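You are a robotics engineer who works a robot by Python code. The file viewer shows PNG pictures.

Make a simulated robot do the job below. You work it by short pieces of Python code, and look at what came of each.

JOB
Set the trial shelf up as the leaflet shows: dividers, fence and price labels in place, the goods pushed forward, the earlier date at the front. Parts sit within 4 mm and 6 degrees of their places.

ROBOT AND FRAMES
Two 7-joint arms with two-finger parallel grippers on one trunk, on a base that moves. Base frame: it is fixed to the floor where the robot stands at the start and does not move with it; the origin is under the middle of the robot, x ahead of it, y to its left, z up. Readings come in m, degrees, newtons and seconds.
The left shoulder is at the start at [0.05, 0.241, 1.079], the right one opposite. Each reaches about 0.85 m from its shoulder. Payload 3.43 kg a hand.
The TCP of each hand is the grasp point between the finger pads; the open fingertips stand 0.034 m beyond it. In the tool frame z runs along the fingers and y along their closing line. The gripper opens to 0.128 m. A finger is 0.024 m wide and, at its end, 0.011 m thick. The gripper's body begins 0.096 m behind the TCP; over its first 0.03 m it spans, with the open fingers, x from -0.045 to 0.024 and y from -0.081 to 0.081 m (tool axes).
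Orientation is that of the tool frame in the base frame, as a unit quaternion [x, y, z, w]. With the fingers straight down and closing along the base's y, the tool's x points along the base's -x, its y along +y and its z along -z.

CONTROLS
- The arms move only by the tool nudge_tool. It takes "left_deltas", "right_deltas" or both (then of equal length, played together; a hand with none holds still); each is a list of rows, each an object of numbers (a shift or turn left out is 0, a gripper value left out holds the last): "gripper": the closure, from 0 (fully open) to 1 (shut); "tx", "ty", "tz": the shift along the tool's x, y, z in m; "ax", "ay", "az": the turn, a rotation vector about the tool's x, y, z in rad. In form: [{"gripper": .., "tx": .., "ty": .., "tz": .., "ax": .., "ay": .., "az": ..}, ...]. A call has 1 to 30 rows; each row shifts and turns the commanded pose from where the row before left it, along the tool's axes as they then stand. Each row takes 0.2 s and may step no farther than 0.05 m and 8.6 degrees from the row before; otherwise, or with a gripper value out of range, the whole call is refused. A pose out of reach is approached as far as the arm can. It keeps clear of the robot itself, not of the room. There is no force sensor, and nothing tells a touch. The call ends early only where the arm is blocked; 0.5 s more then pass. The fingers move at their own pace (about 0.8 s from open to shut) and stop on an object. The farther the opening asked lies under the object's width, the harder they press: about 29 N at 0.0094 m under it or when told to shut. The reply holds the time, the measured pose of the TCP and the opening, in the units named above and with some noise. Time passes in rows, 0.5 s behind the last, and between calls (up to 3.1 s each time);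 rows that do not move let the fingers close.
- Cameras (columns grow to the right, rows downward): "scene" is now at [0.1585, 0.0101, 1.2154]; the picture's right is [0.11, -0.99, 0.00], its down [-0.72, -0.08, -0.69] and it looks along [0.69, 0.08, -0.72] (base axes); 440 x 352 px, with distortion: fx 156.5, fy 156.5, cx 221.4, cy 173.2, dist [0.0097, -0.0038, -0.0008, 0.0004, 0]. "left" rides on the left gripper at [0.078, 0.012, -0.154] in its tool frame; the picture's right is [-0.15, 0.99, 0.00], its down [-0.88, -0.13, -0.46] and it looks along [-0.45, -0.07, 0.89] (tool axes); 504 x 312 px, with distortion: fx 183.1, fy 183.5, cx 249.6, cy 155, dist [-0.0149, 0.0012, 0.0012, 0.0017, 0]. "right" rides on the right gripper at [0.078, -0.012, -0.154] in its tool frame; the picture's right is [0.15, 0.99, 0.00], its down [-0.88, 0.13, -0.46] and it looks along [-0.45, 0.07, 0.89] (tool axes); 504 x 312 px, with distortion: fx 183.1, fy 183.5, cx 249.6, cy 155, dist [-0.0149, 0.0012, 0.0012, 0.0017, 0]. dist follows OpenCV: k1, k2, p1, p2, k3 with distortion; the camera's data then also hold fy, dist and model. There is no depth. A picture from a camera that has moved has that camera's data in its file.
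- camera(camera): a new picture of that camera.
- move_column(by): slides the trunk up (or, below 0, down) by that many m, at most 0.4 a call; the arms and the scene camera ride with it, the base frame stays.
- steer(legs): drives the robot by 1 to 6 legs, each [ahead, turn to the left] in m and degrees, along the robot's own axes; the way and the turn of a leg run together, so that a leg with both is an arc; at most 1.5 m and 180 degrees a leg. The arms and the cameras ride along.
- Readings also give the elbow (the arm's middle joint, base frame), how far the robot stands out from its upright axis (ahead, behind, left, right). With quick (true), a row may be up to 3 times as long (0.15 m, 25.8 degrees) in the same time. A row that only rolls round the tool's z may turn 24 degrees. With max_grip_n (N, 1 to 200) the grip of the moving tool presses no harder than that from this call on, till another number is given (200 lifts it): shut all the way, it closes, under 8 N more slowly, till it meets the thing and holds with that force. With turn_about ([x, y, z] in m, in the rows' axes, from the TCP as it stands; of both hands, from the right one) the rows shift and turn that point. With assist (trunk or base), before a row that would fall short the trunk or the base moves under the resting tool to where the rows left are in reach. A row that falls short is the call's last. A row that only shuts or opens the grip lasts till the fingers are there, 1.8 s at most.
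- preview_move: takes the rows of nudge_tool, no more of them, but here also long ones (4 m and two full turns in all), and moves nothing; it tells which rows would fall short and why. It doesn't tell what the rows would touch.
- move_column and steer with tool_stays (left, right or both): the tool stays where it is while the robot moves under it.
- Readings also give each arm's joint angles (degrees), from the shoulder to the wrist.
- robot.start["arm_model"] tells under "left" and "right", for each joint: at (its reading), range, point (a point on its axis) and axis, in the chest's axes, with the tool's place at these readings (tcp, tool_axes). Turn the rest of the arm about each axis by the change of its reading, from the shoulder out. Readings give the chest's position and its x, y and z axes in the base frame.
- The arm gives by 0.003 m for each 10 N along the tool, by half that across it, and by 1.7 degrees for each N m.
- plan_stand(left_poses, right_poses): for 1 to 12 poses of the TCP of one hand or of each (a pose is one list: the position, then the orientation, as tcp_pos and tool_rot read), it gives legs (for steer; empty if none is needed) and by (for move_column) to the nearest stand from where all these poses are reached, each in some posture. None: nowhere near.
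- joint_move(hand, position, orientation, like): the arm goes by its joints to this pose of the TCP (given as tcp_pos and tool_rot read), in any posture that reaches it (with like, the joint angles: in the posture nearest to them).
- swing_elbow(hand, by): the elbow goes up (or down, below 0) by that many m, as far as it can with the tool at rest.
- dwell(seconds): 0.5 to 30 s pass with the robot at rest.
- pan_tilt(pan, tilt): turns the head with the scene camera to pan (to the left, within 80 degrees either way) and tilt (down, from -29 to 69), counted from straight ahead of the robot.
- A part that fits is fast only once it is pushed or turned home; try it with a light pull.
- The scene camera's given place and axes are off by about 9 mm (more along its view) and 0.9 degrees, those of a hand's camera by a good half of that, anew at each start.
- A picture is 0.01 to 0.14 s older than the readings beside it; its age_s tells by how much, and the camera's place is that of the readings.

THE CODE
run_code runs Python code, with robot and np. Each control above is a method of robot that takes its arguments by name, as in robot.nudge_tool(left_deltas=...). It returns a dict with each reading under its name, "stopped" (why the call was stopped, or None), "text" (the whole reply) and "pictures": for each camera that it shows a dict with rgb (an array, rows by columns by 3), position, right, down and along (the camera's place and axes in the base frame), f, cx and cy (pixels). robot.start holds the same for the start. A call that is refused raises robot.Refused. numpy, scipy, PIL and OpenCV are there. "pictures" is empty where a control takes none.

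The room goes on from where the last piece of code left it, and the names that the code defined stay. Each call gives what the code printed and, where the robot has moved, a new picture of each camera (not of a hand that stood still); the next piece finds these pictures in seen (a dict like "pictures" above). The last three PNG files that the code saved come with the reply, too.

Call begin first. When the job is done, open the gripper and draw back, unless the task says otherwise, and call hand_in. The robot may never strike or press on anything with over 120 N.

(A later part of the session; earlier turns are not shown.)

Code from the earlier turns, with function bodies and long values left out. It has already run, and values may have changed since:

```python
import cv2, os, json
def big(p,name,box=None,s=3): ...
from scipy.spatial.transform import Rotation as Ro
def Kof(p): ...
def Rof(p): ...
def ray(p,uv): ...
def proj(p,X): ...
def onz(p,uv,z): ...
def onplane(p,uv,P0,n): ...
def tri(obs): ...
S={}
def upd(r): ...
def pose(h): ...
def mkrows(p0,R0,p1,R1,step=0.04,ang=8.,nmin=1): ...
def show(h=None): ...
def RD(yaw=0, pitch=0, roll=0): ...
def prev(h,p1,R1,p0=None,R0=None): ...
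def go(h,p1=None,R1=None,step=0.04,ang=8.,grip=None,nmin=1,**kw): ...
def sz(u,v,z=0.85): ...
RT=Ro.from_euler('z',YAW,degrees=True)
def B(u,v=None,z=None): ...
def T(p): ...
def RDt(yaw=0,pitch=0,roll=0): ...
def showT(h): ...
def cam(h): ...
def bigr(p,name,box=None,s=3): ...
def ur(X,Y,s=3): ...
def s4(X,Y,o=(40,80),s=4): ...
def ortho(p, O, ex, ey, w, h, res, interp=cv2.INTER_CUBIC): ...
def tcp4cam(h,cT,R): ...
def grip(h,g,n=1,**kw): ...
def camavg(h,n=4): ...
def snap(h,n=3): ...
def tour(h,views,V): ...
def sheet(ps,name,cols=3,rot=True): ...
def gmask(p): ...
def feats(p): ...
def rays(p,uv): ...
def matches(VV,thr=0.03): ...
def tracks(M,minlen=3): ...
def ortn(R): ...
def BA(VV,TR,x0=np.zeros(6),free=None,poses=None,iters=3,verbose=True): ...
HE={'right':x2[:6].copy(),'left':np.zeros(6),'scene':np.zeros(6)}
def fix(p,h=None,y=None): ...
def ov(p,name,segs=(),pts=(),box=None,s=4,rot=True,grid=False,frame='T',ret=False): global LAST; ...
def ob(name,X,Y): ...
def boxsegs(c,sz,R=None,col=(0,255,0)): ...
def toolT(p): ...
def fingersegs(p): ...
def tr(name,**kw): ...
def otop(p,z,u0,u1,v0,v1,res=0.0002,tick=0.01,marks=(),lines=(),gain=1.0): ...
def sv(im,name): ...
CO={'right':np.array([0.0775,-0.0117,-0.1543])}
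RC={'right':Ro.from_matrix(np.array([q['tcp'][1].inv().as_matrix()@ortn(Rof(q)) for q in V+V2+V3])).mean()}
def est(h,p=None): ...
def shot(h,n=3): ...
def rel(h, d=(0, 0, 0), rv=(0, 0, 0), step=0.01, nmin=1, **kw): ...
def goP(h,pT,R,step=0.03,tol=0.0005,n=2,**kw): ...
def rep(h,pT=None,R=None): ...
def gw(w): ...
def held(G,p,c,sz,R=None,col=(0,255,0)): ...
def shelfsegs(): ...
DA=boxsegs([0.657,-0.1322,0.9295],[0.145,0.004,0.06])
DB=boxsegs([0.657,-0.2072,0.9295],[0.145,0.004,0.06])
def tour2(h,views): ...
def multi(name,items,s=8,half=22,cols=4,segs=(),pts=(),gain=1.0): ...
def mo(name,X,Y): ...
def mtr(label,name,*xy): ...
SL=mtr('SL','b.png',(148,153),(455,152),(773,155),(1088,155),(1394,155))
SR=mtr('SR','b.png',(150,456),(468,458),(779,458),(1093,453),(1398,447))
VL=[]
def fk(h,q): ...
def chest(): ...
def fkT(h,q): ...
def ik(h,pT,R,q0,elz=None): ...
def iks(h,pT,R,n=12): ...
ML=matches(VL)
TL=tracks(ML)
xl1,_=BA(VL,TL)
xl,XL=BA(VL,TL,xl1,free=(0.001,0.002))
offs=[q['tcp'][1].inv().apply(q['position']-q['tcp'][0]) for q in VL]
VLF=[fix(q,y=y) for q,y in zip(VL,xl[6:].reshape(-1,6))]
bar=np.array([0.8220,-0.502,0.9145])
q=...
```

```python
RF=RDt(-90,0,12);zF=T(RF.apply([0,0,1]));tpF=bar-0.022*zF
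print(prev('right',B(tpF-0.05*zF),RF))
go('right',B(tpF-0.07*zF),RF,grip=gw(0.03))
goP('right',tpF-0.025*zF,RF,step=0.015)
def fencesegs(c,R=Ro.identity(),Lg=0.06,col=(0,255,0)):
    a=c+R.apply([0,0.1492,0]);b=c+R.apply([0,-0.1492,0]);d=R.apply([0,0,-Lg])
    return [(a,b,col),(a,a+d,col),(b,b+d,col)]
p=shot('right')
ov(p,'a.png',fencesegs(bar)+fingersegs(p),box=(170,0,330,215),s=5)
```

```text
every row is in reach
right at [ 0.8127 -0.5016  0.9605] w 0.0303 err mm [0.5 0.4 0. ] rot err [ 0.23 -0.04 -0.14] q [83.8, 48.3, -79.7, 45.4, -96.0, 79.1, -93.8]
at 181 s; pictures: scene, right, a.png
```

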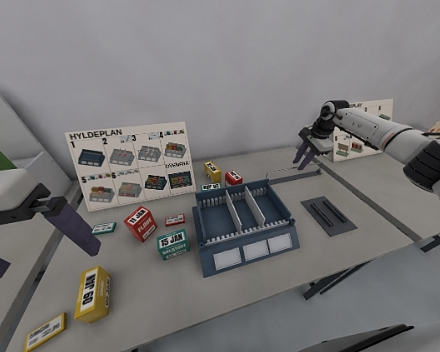

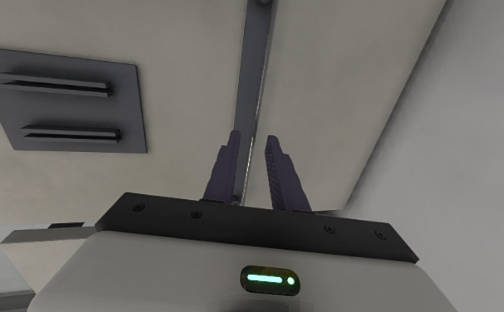

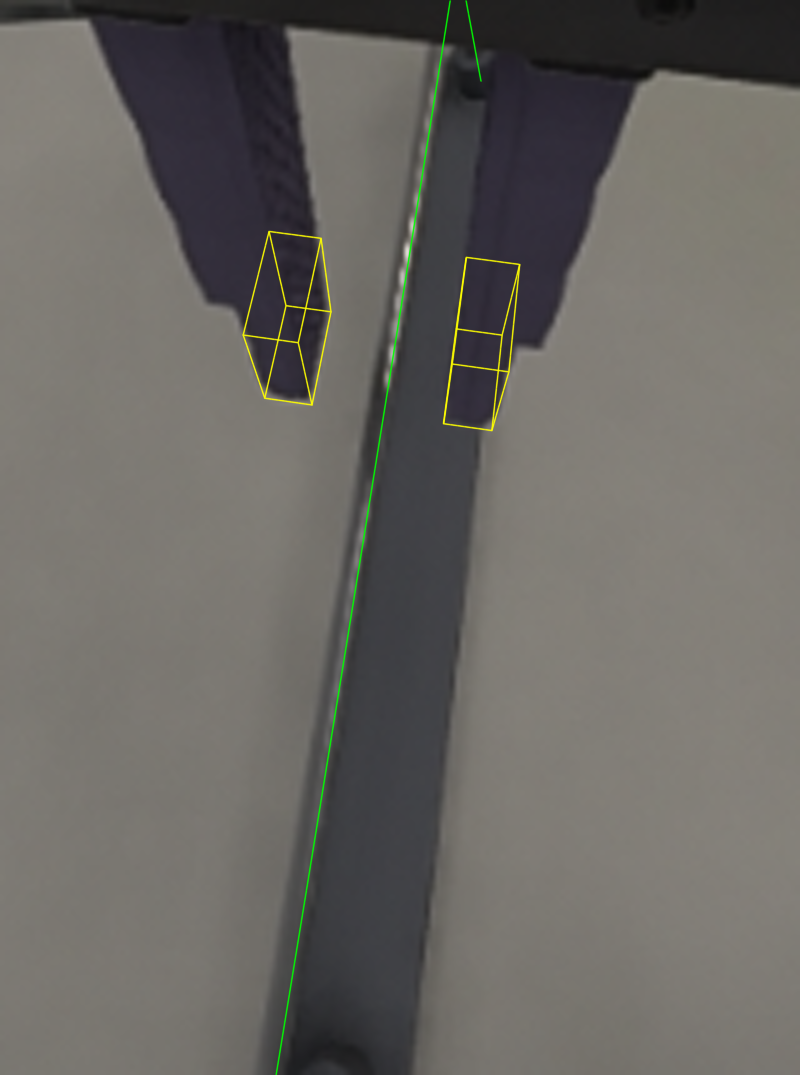

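```python
goP('right',tpF+[0.0002,0,0],RF,step=0.01)
pa=shot('right')
print(grip('right',1.0,3,max_grip_n=40))
G1=est('right');print(T(G1[0]),np.degrees(T((G1[1]*RF.inv()).as_rotvec())))
pb=shot('right')
rel('right',[0,0,0.008],step=0.002);rep('right',R=RF)
rel('right',[0,0,0.022],step=0.004);rep('right',R=RF)
rel('right',[0,0,0.05],step=0.02);rep('right',R=RF)
p=shot('right')
sv(np.hstack([ov(x,None,box=(220,0,300,215),s=5,ret=True) for x in(pa,pb,p)]),'a.png')
big(camavg('scene'),'b.png',(240,90,380,220),8)
```

```text
right at [ 0.8169 -0.5017  0.9367] w 0.0303 err mm [-0.7  0.3  0.7] rot err [ 0.13 -0.05 -0.06] q [81.4, 46.5, -79.6, 42.3, -95.7, 76.3, -95.2]
0.0044
[ 0.817  -0.5017  0.9368] [ 0.055  -0.0753 -0.0426]
right at [ 0.8181 -0.5031  0.9445] w 0.0044 rot err [0.31 0.13 0.21] q [82.3, 46.1, -79.5, 41.2, -95.6, 77.4, -96.1]
right at [ 0.8181 -0.5012  0.9657] w 0.0044 rot err [0.23 0.07 0.08] q [84.5, 46.4, -79.5, 41.9, -96.0, 79.7, -95.6]
right at [ 0.8171 -0.5027  1.015 ] w 0.0044 rot err [0.16 0.13 0.1 ] q [89.9, 46.3, -79.2, 41.8, -96.7, 85.2, -95.6]
at 189 s; pictures: scene, right, a.png, b.png
```

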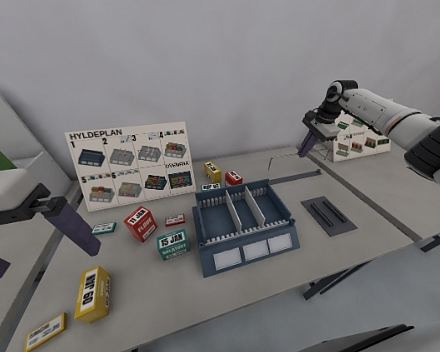

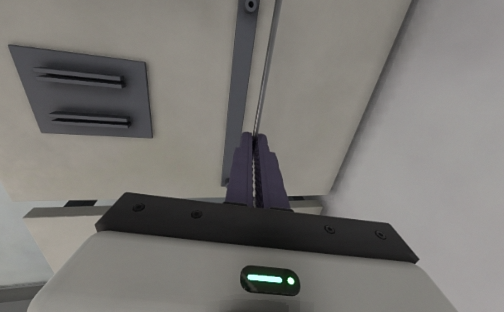

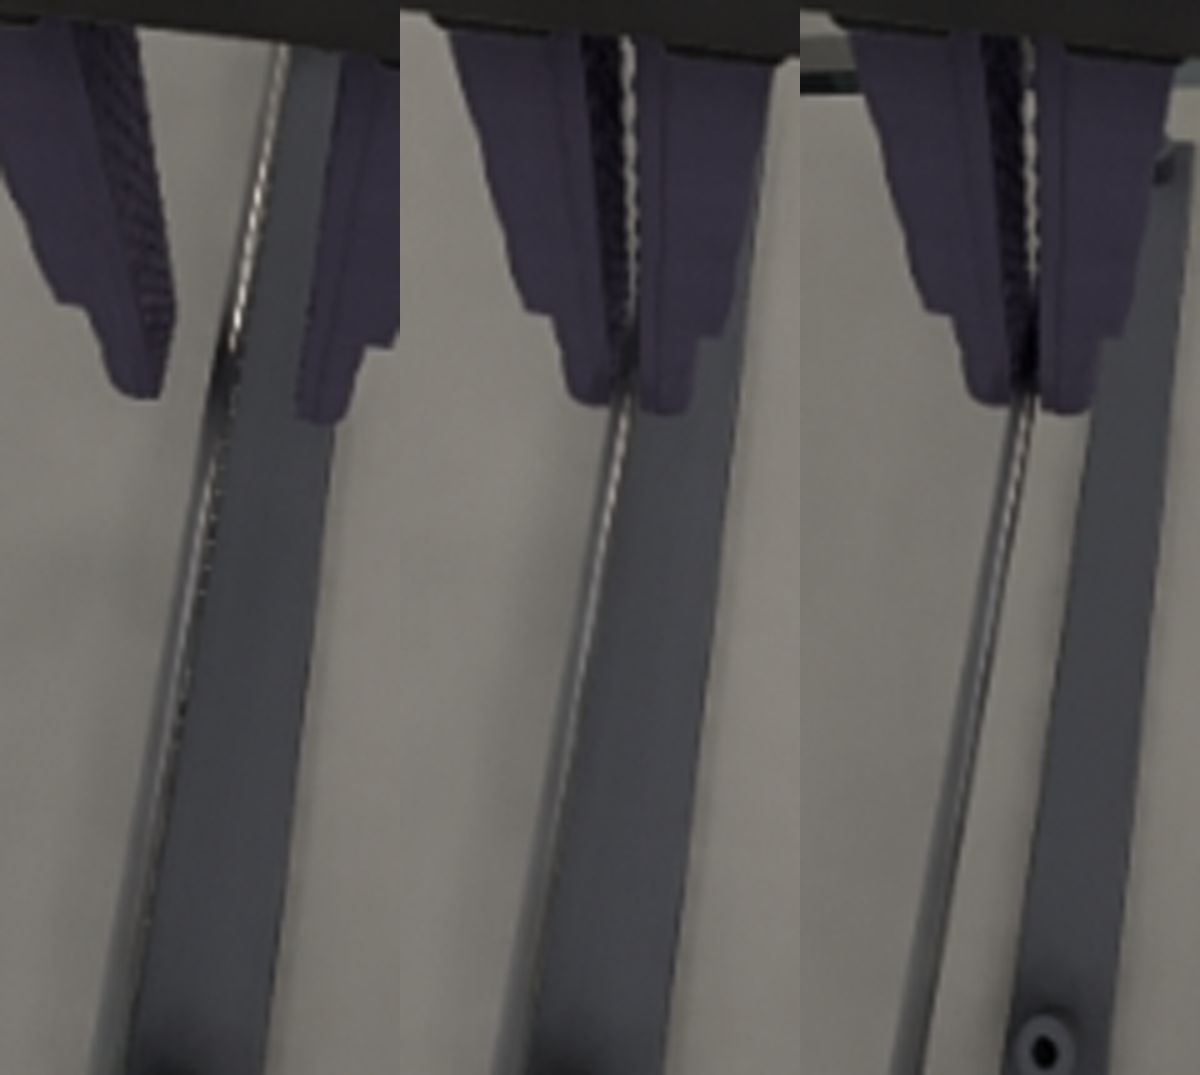

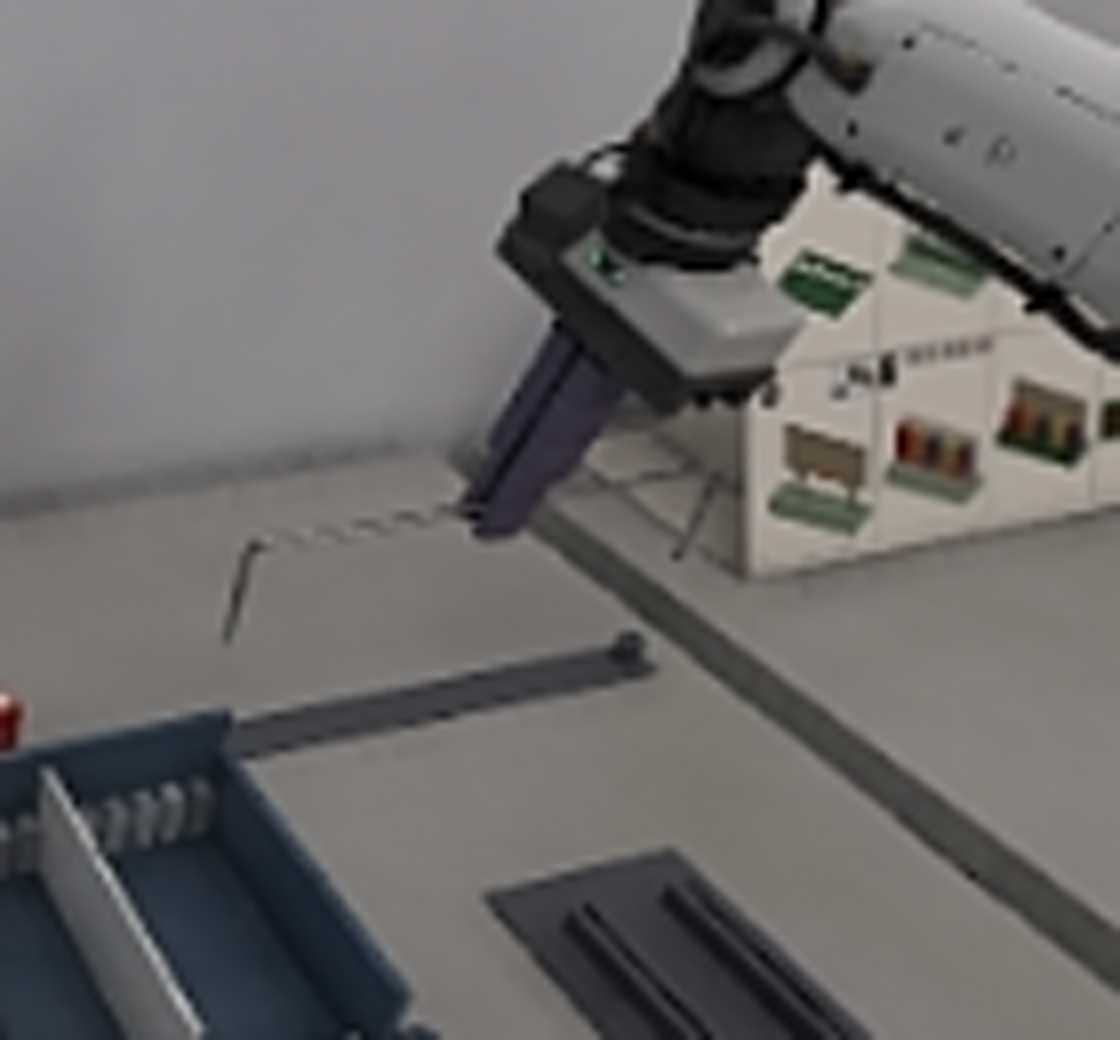

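```python
RF2=Ro.from_rotvec(B([0,0,np.radians(0.15)]))*RF
tS=np.array([0.5768,-0.1623,0])-0.022*zF
go('right',B(0.81,-0.502,1.08),RF,step=0.02)
print(prev('right',B(tS[0],tS[1],1.08),RF2))
go('right',B(0.62,-0.35,1.08),RF2,step=0.025)
go('right',B(tS[0],tS[1],1.08),RF2,step=0.025)
goP('right',[tS[0],tS[1],1.022],RF2,step=0.012)
showT('right')
p=shot('right')
r=upd(robot.pan_tilt(pan=-25,tilt=46))
big(camavg('scene'),'b.png',(130,110,330,270),7)
```

```text
every row is in reach
right at [ 0.572  -0.1624  1.0206] w 0.0044 err mm [-0.2 -0.1 -1.4] rot err [ 0.    0.16 -0.09] q [91.3, 46.8, -82.0, 130.7, -95.2, 94.8, -7.4]
right T [ 0.5717 -0.1622  1.02  ] x [-0.001  1.     0.   ] z [ 0.205  0.001 -0.979] w 0.0044 q [91.3, 46.8, -82.0, 130.7, -95.2, 94.8, -7.4] el [ 0.473 -0.459  1.216] chestz 1.2089
at 198 s; pictures: scene, right, b.png
```

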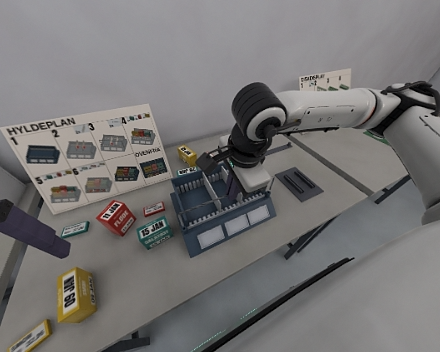

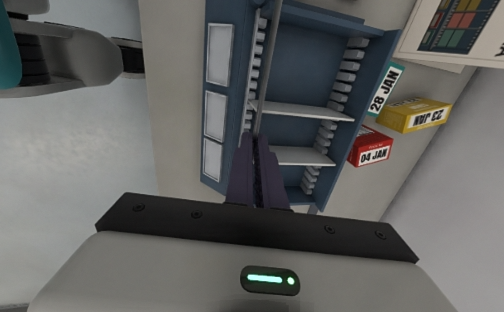

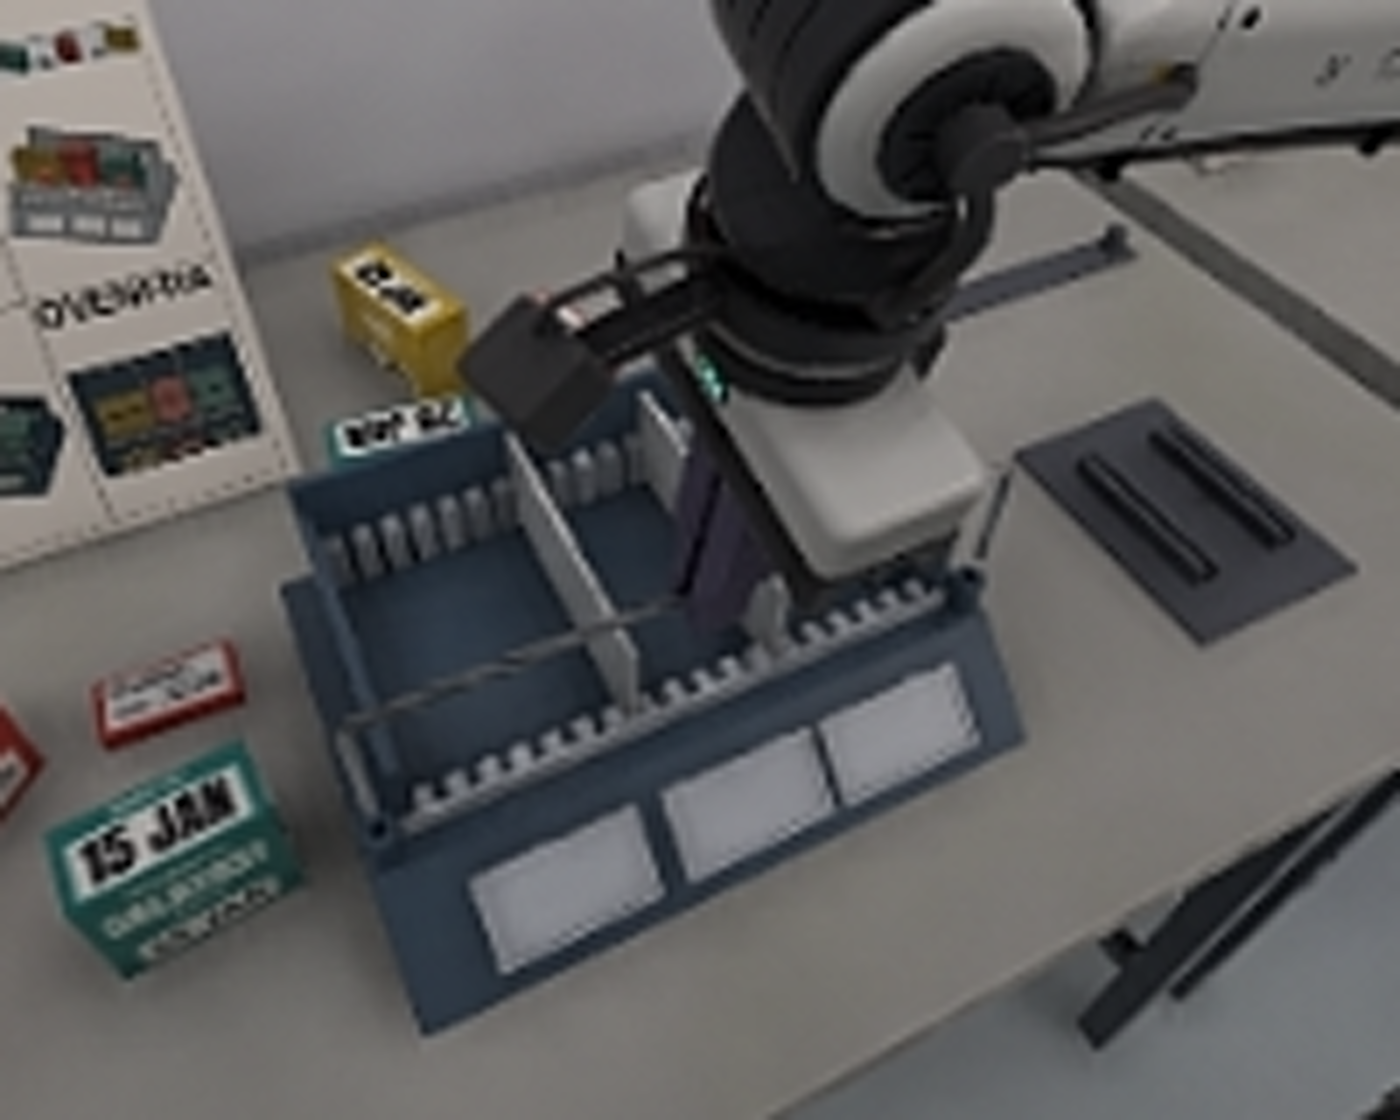

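```python
pr=p
for y,pi,ro in [(0,0,-40),(0,0,-30),(-45,40,0),(90,-45,0)]:
    R=RDt(y,pi,ro);tp=T(tcp4cam('left',[0.575,0.17,1.10],R))
    q,e,m=ik('left',tp,R,S['left_joint angles']);print(y,pi,ro,tp,(tp+T(R.apply([0,0,0.034]))),q.round(0),round(e,2),round(m))
ov(pr,'a.png',pts=[SL],box=(225,0,305,50),s=14)
```

```text
0 0 -40 [0.653  0.0618 0.9897] [0.653  0.04   0.9637] [  70.   46.  -71.  104.  -79.   65. -129.] 0.0 40
0 0 -30 [0.653  0.0826 0.9726] [0.653  0.0656 0.9432] [  78.   45.  -80.  104.  -81.   68. -125.] 0.0 40
-45 40 0 [0.6788 0.0493 1.0322] [0.6942 0.0338 1.0061] [  96.   45.  -96.  122. -112.   53. -140.] 0.0 22
90 -45 0 [0.587  0.1163 0.936 ] [0.587  0.0922 0.9119] [ 54.  63. -68. 116. -76.  55. -50.] 0.01 28
at 198 s; pictures: a.png
```

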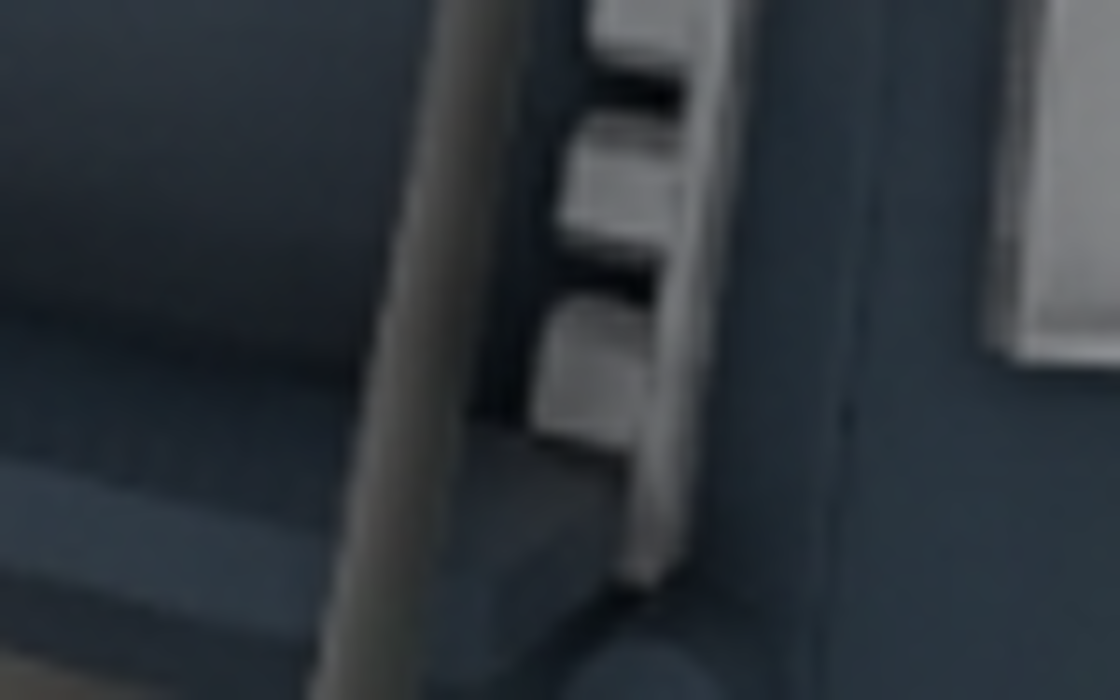

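```python
grip('left',0.97)
R=RDt(0,0,-42);tp=T(tcp4cam('left',[0.575,0.16,1.10],R))
print(prev('left',B(tp+[0,0.04,0.05]),R))
go('left',B(tp+[0,0.04,0.05]),R);go('left',B(tp),R,step=0.02)
showT('left')
l1=shot('left',5)
dL=np.array([0,-0.0013,0])
def fenceNow():
    tp,Rt=est('right');dR=Rt*G1[1].inv();c=T(tp+dR.apply(B(bar)-G1[0]));return c,RT.inv()*dR*RT
c,Rr=fenceNow();print(c)
multi('a.png',[(l1,SL+[0,0,0.02])],s=10,half=45,cols=1,gain=1.5)
multi('b.png',[(l1,SL+[0,0,0.02])],s=10,half=45,cols=1,gain=1.5,segs=fencesegs(c+dL,Rr),pts=[SL+dL,SR+dL])
```

```text
every row is in reach
off by [0.002  0.0031 0.    ] 0.2682704283008644
left T [0.6507 0.0467 0.9925] x [-1.     0.001 -0.004] z [ 0.002 -0.67  -0.742] w 0.0046 q [84.9, 46.9, -90.6, 104.7, -68.1, 52.2, -131.6] el [0.478 0.453 1.186] chestz 1.2057
[ 0.577  -0.1627  0.9985]
at 203 s; pictures: scene, left, a.png, b.png
```

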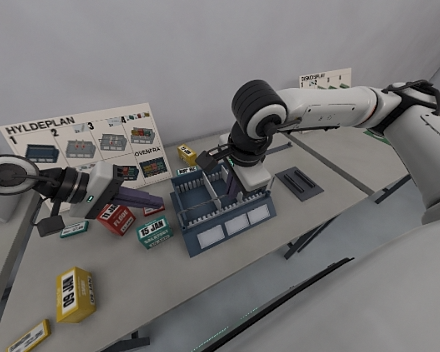

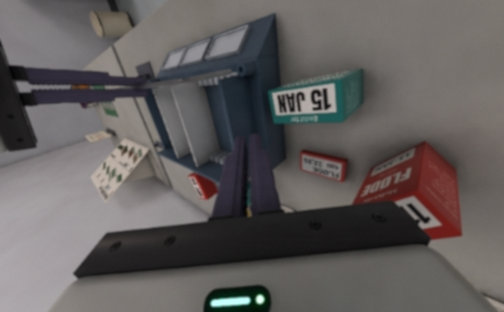

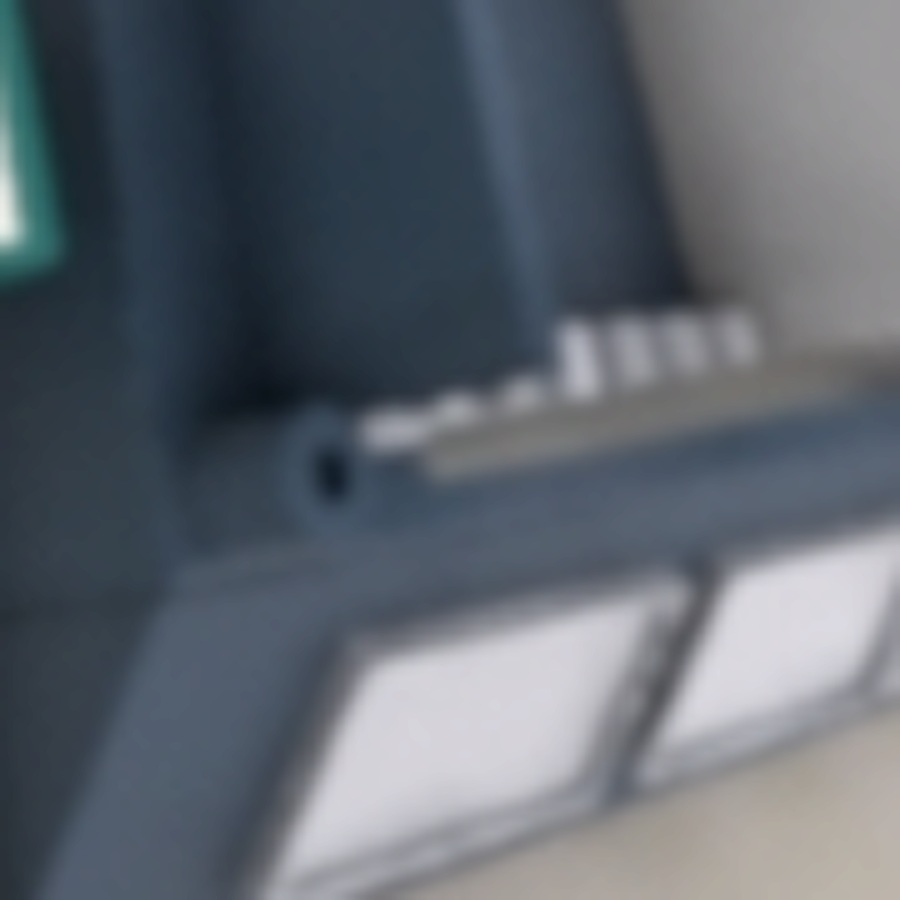

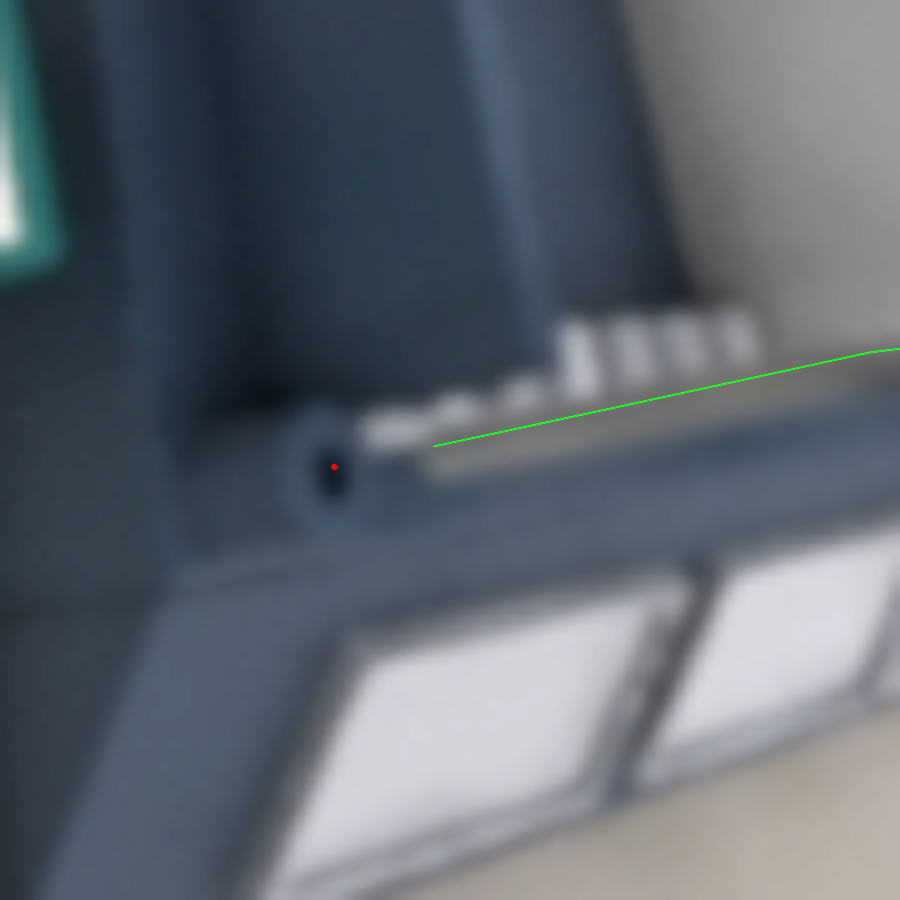

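```python
rel('right',[0.0006,0,-0.012],step=0.003);rep('right',R=RF2)
def oside(p,v,u0,u1,z0,z1,res=0.0001,gain=1.6,lines=()):
    # seen from the left (+v): u grows to the left
    im=ortho(p,[u1,v,z1],[-1,0,0],[0,0,-1],u1-u0,z1-z0,res);im=np.clip(im*float(gain),0,255).astype('u1');h,w=im.shape[:2]
    for k in range(int(np.ceil(u0*200)),int(u1*200)+1):
        x=int(round((u1-k/200)/res));cv2.line(im,(x,0),(x,8),(255,255,0),1);cv2.line(im,(x,h-8),(x,h),(255,255,0),1)
        if k%2==0:cv2.putText(im,'%d'%(k*5),(x-14,22),0,0.42,(255,255,0),1,cv2.LINE_AA)
    for k in range(int(np.ceil(z0*100)),int(z1*100)+1):
        y=int(round((z1-k/100)/res));cv2.line(im,(0,y),(8,y),(255,255,0),1);cv2.putText(im,'%d'%(k*10),(10,y+4),0,0.42,(255,255,0),1,cv2.LINE_AA)
    for u in lines: x=int(round((u1-u)/res));im[::6,x]=(255,0,0)
    return im
def ofront(p,u,v0,v1,z0,z1,res=0.0001,gain=1.6,lines=()):
    im=ortho(p,[u,v1,z1],[0,-1,0],[0,0,-1],v1-v0,z1-z0,res);im=np.clip(im*float(gain),0,255).astype('u1');h,w=im.shape[:2]
    for k in range(int(np.ceil(v0*200)),int(np.floor(v1*200))+1):
        x=int(round((v1-k/200)/res));cv2.line(im,(x,0),(x,8),(255,255,0),1);cv2.line(im,(x,h-8),(x,h),(255,255,0),1)
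        if k%2==0:cv2.putText(im,'%d'%(k*5),(x-14,22),0,0.42,(255,255,0),1,cv2.LINE_AA)
    for k in range(int(np.ceil(z0*100)),int(z1*100)+1):
        y=int(round((z1-k/100)/res));cv2.line(im,(0,y),(8,y),(255,255,0),1);cv2.putText(im,'%d'%(k*10),(10,y+4),0,0.42,(255,255,0),1,cv2.LINE_AA)
    for v in lines: x=int(round((v1-v)/res));im[::6,x]=(255,0,0)
    return im
l2=shot('left',6);sc=camavg('scene',8)
sv(np.hstack([oside(l2,-0.0144,0.555,0.60,0.905,1.0,lines=[0.5764]),oside(l2,-0.3128,0.555,0.60,0.905,1.0,lines=[0.5773])]),'a.png')
sv(np.hstack([ofront(sc,0.577,-0.045,0.02,0.895,1.0),ofront(sc,0.577,-0.345,-0.28,0.895,1.0)]),'b.png')
```

```text
right at [ 0.5713 -0.1631  1.0098] w 0.0044 rot err [ 0.05  0.18 -0.11] q [90.3, 47.0, -82.6, 130.8, -96.6, 94.2, -7.3]
at 204 s; pictures: scene, right, a.png, b.png
```

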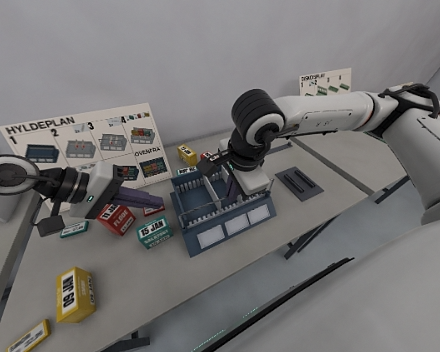

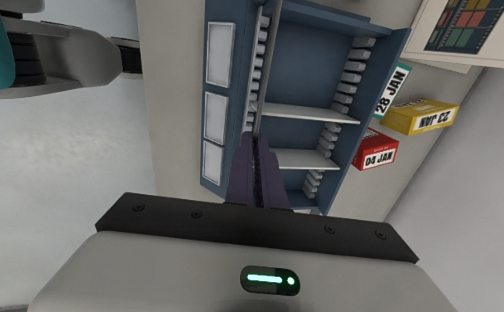

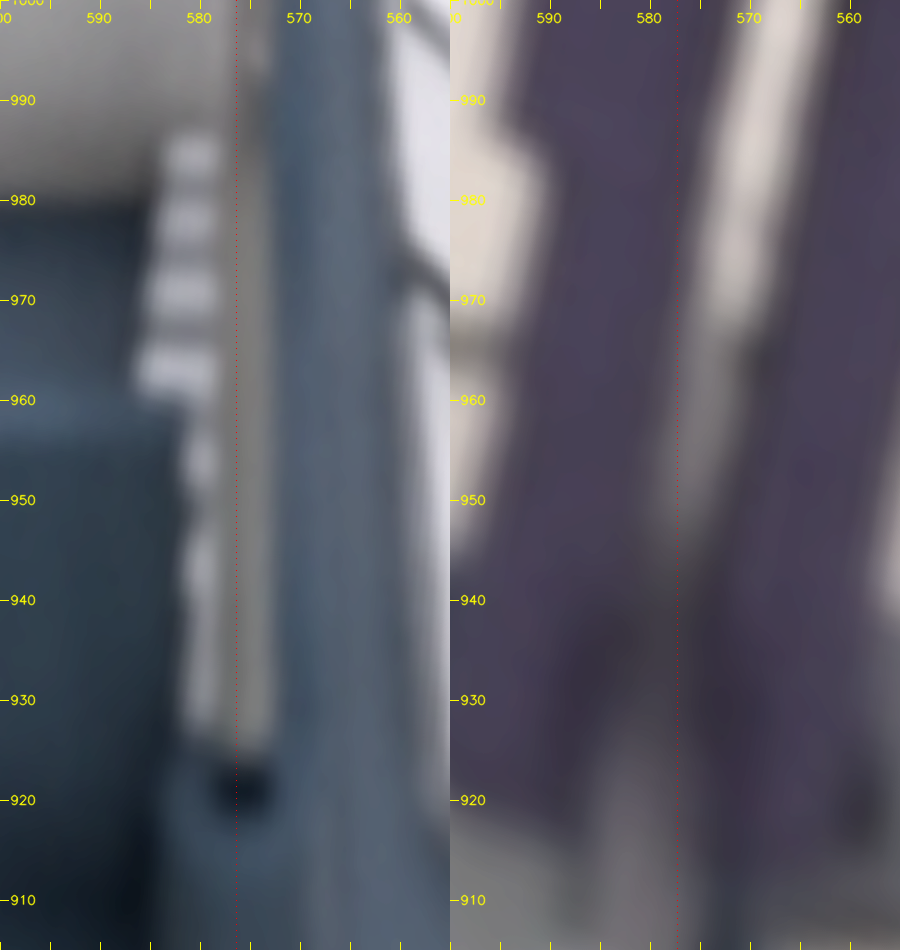

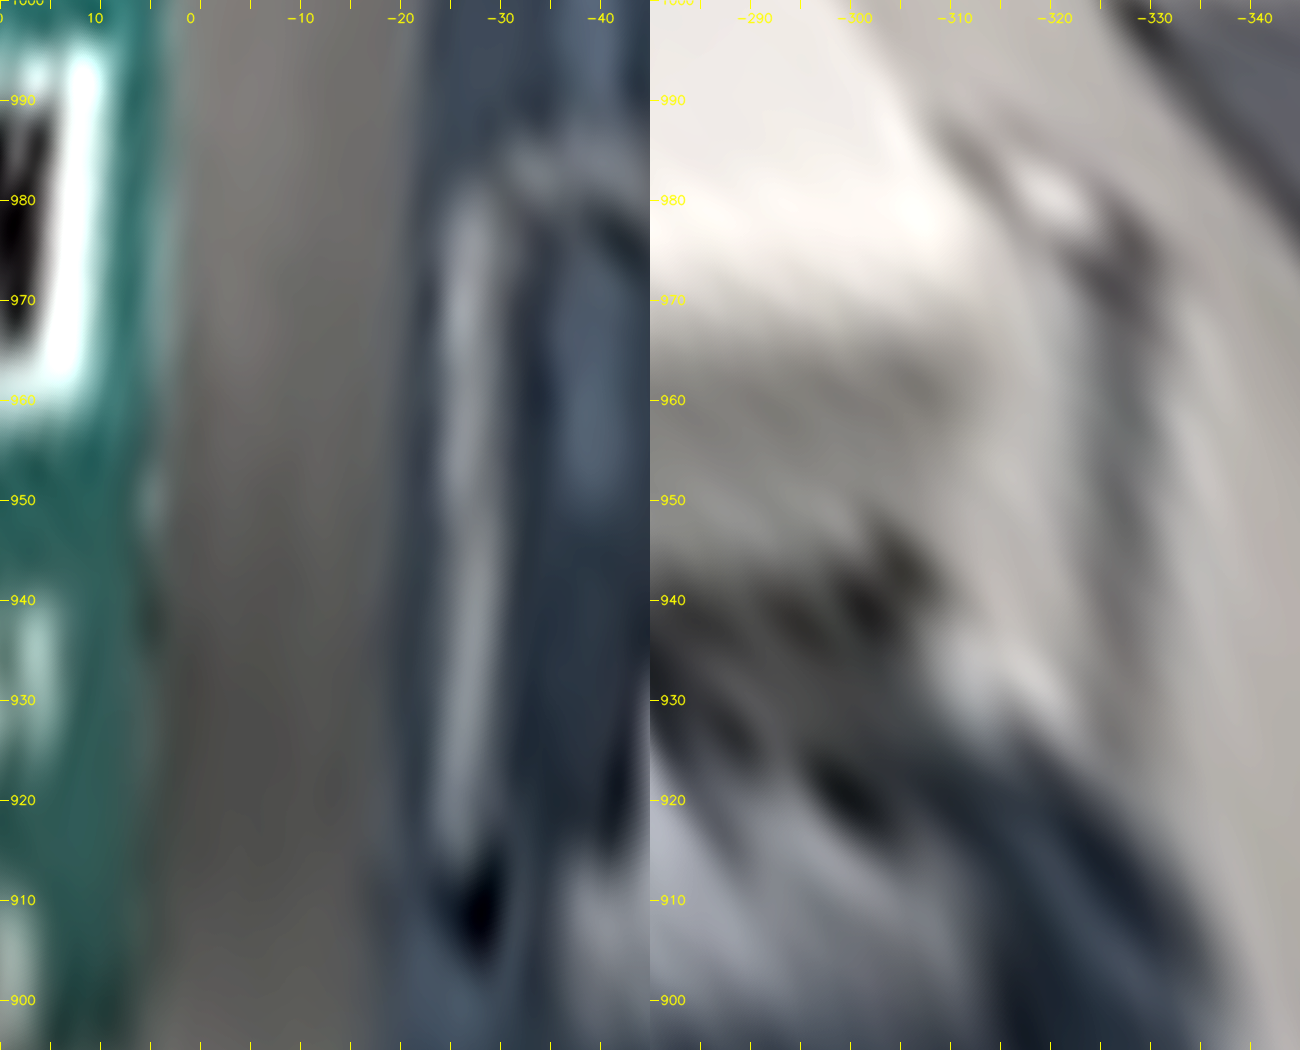

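```python
pr0=shot('right')
rel('right',[0.0001,-0.0002,-0.005],step=0.001);rep('right',R=RF2)
rel('right',[0,0,-0.004],step=0.001);rep('right',R=RF2)
l2=shot('left',6);sc=camavg('scene',8);pr=shot('right')
sv(np.hstack([oside(l2,-0.0144,0.555,0.60,0.895,1.0,lines=[0.5764]),ofront(sc,0.577,-0.045,0.0,0.895,1.0),ofront(sc,0.577,-0.345,-0.30,0.895,1.0)]),'a.png')
sv(np.hstack([ov(x,None,box=(220,0,300,215),s=5,ret=True) for x in(pr0,pr)]),'b.png')
```

```text
right at [ 0.5725 -0.1629  1.0051] w 0.0044 rot err [ 0.01  0.18 -0.06] q [89.7, 47.0, -83.1, 130.9, -97.5, 93.8, -7.3]
right at [ 0.572 -0.163  1.001] w 0.0044 rot err [ 0.03  0.22 -0.13] q [89.2, 47.0, -83.5, 131.0, -98.3, 93.4, -7.3]
at 207 s; pictures: scene, right, a.png, b.png
```

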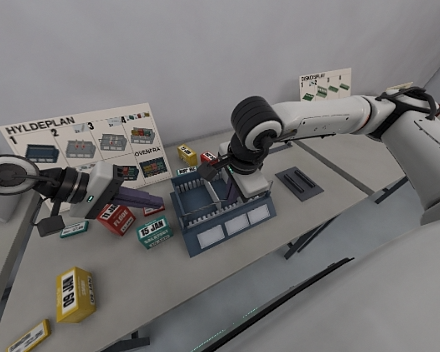

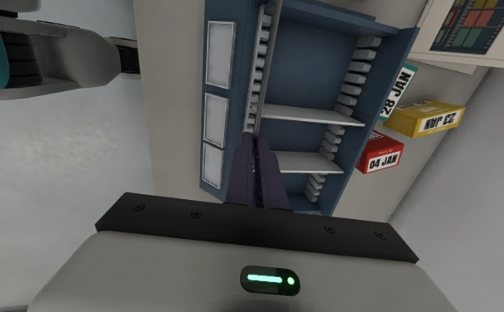

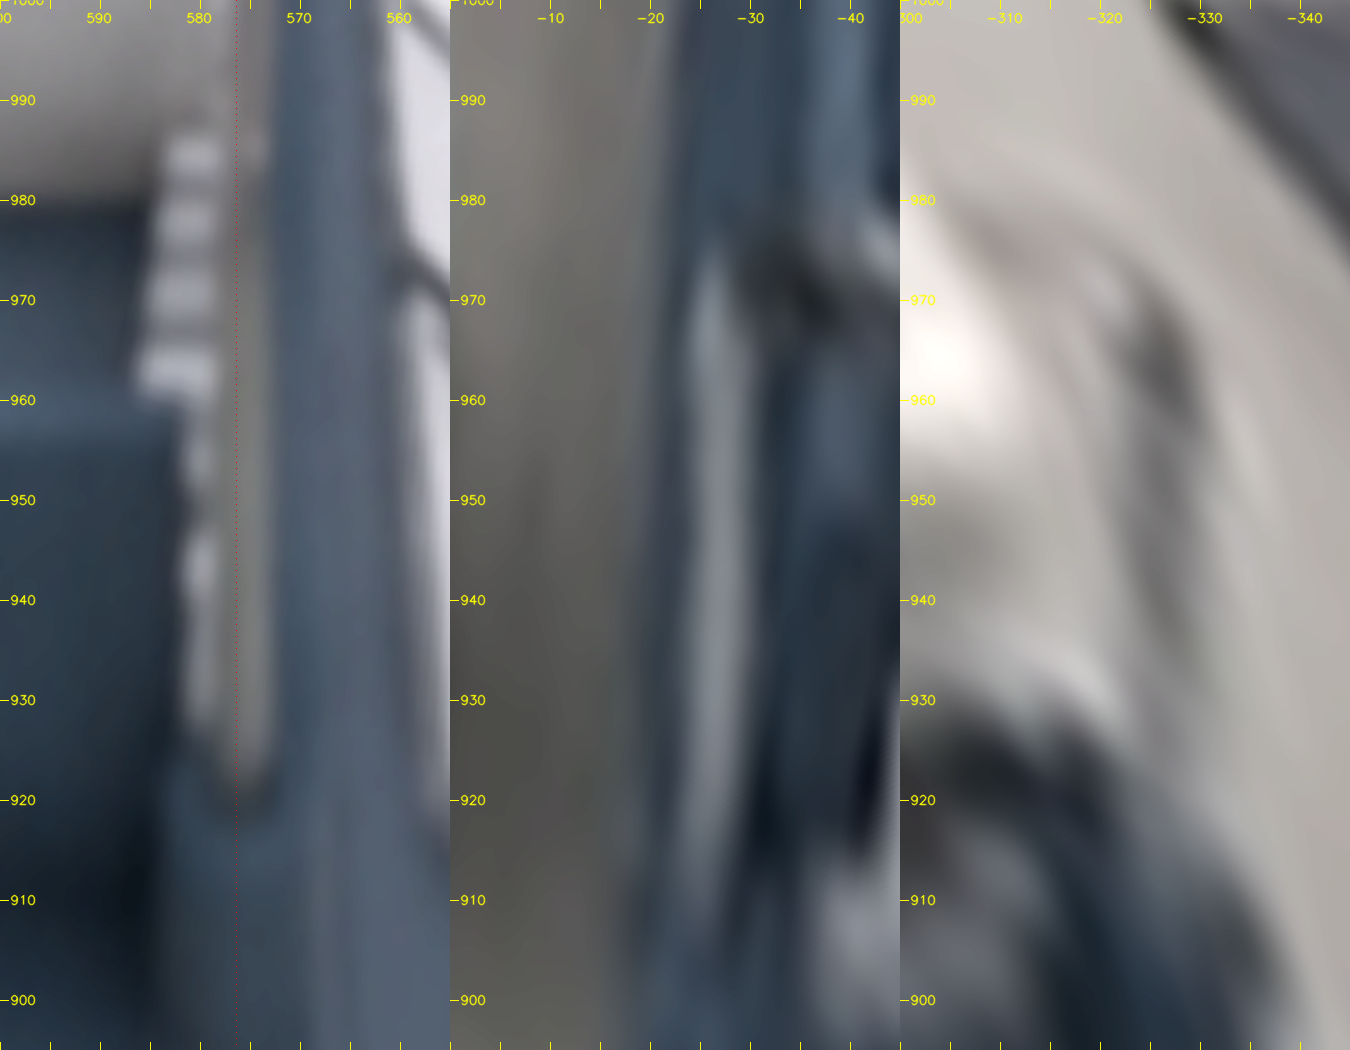

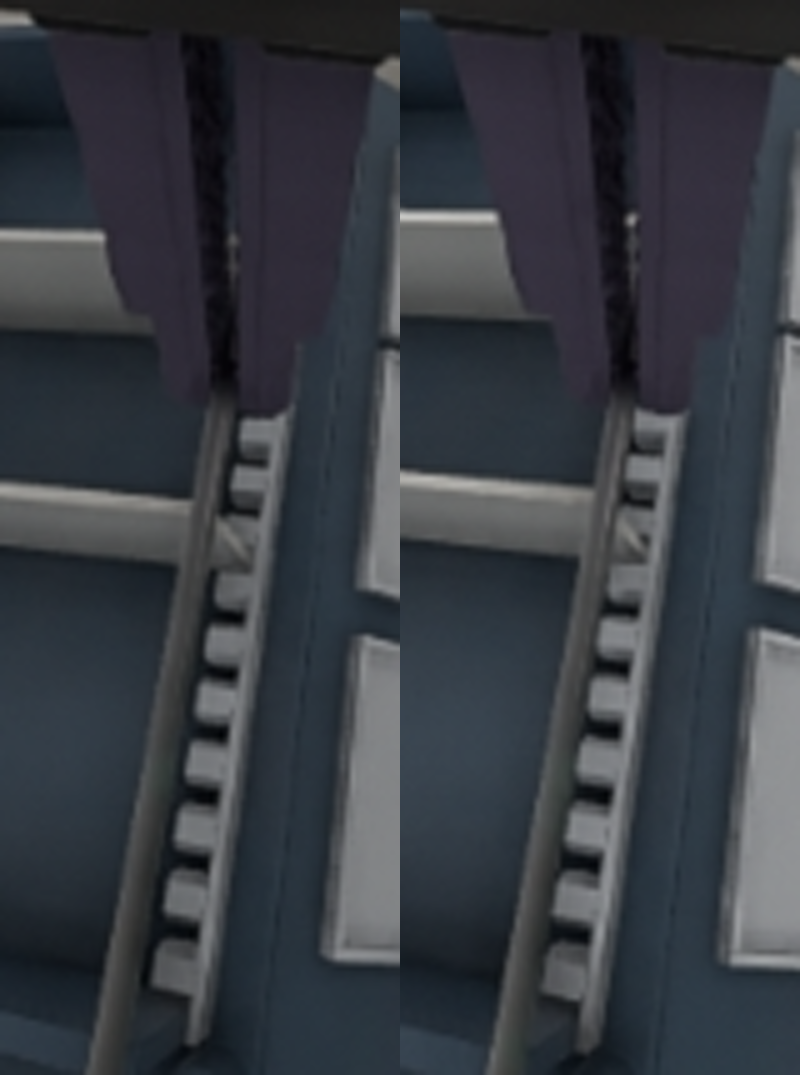

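```python
z0=T(est('right')[0])[2];cmd=0
for d in (0.006,0.006,0.004,0.003,0.003,0.003):
    rel('right',[0,0,-d],step=0.0015);cmd+=d;rep('right',R=RF2)
    lag=T(est('right')[0])[2]-(z0-cmd);print('lag',round(lag*1000,1))
    if lag>0.003:break
l2=shot('left',6);sc=camavg('scene',8);pr=shot('right')
sv(np.hstack([oside(l2,-0.0144,0.555,0.60,0.895,1.0,lines=[0.5764]),ofront(sc,0.577,-0.045,0.0,0.895,1.0),ofront(sc,0.577,-0.345,-0.30,0.895,1.0)]),'a.png')
sv(np.hstack([ov(x,None,box=(220,0,300,215),s=5,ret=True) for x in(pr0,pr)]),'b.png')
```

```text
right at [ 0.5729 -0.163   0.9954] w 0.0044 rot err [ 0.03  0.2  -0.05] q [89.1, 47.1, -85.0, 131.0, -99.3, 92.3, -7.2]
lag 0.4
right at [ 0.5735 -0.162   0.9889] w 0.0044 rot err [-0.13 -0.24  0.02] q [88.3, 47.1, -85.7, 131.3, -101.0, 91.8, -6.9]
lag -0.1
right at [ 0.573  -0.1622  0.9844] w 0.0044 rot err [-0.18 -0.19  0.02] q [87.8, 47.0, -86.1, 131.3, -101.7, 91.5, -6.8]
lag -0.6
right at [ 0.5726 -0.1631  0.9828] w 0.0044 rot err [-0.06 -0.2   0.02] q [87.5, 47.2, -86.2, 131.4, -102.1, 91.3, -6.9]
lag 0.8
right at [ 0.5737 -0.1629  0.9813] w 0.0044 rot err [-0.04 -0.37  0.05] q [87.3, 47.3, -86.3, 131.4, -102.5, 91.1, -6.9]
lag 2.3
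right at [ 0.5739 -0.1625  0.9821] w 0.0044 rot err [-0.08 -0.73 -0.02] q [87.2, 47.3, -86.3, 131.7, -102.9, 91.1, -6.6]
lag 6.1
at 213 s; pictures: scene, right, a.png, b.png
```

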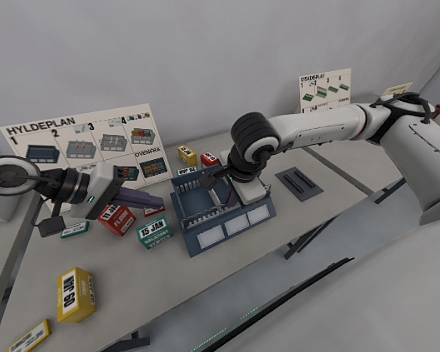

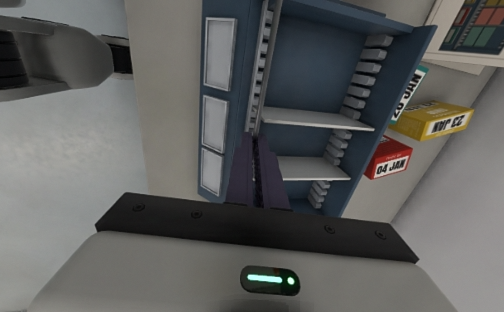

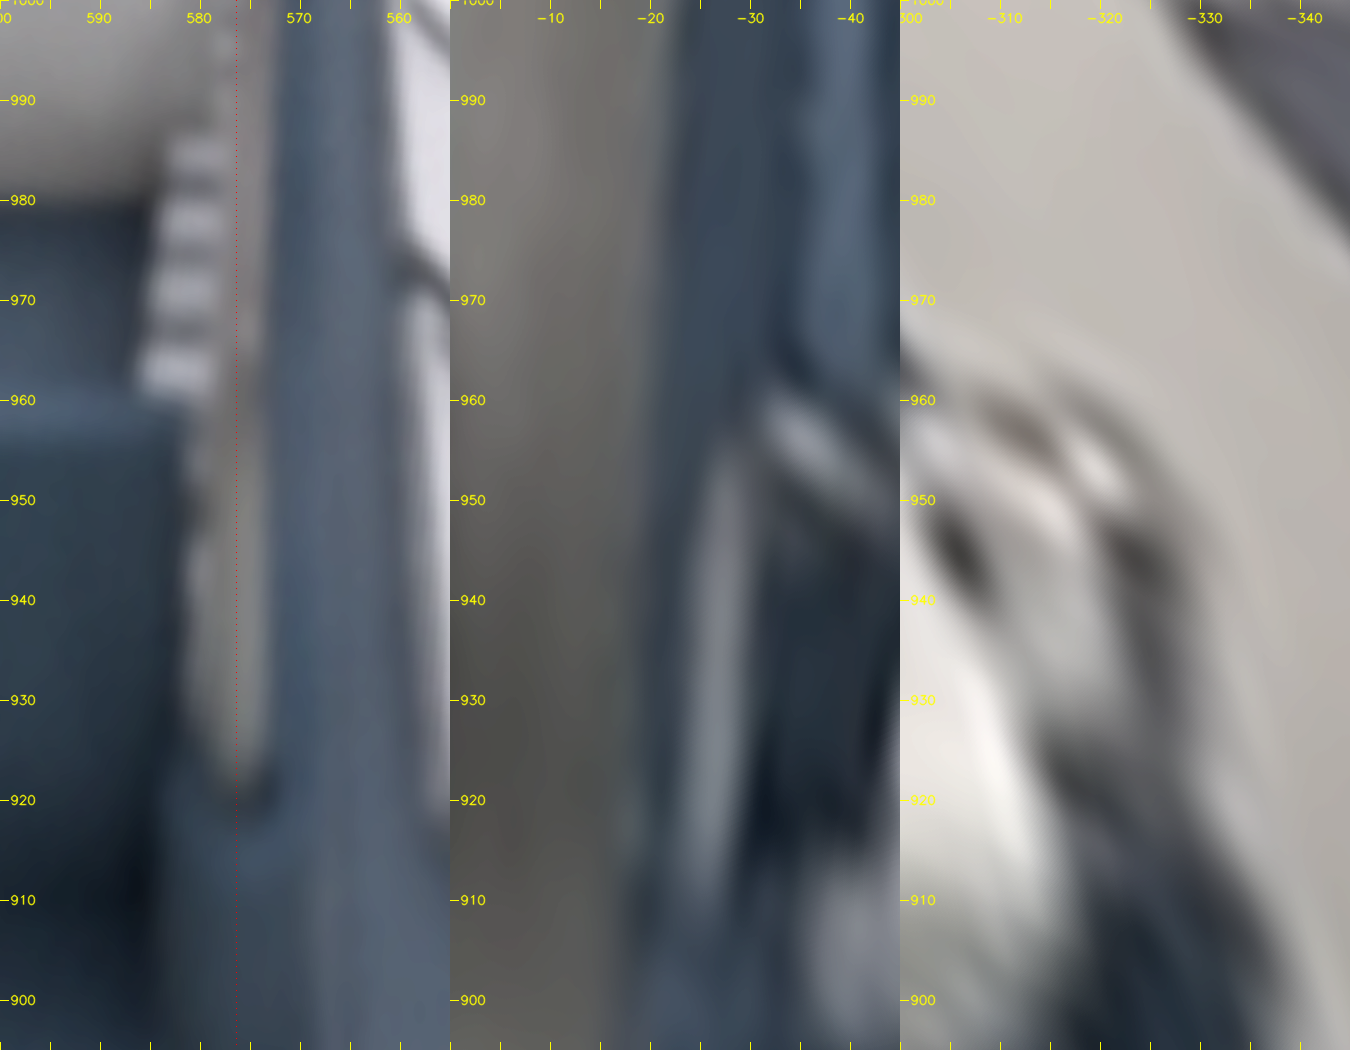

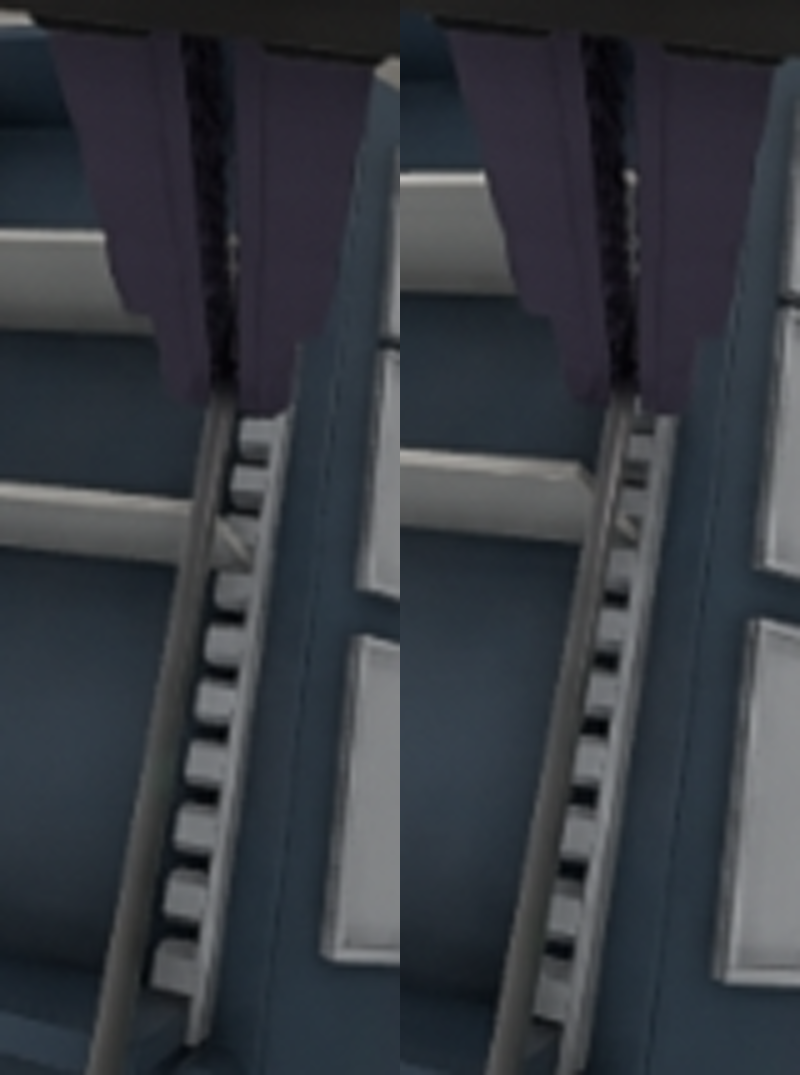

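```python
rel('right',[0,0,0.005],step=0.002);rep('right',R=RF2)
grip('right',gw(0.022),2)
rel('right',-0.07*zF,step=0.015)
go('left',B(0.62,0.14,1.07),RDt(0,0,-25),step=0.03);go('left',B(0.55,0.28,1.10),RDt(0),grip=0)
go('right',B(0.64,-0.165,1.04),RDt(0),grip=0)
p=shot('right')
FE=fencesegs(np.array([0.5768,-0.1623,0.960]),Ro.from_euler('z',0.15,degrees=True),0.038)
ov(p,'a.png',FE+DA+DB,box=(120,10,390,200),s=5)
```

```text
right at [ 0.5731 -0.1625  0.9818] w 0.0044 rot err [-0.07 -0.3  -0.03] q [87.3, 47.1, -86.2, 131.5, -102.4, 91.3, -6.7]
at 222 s; pictures: scene, right, left, a.png
```

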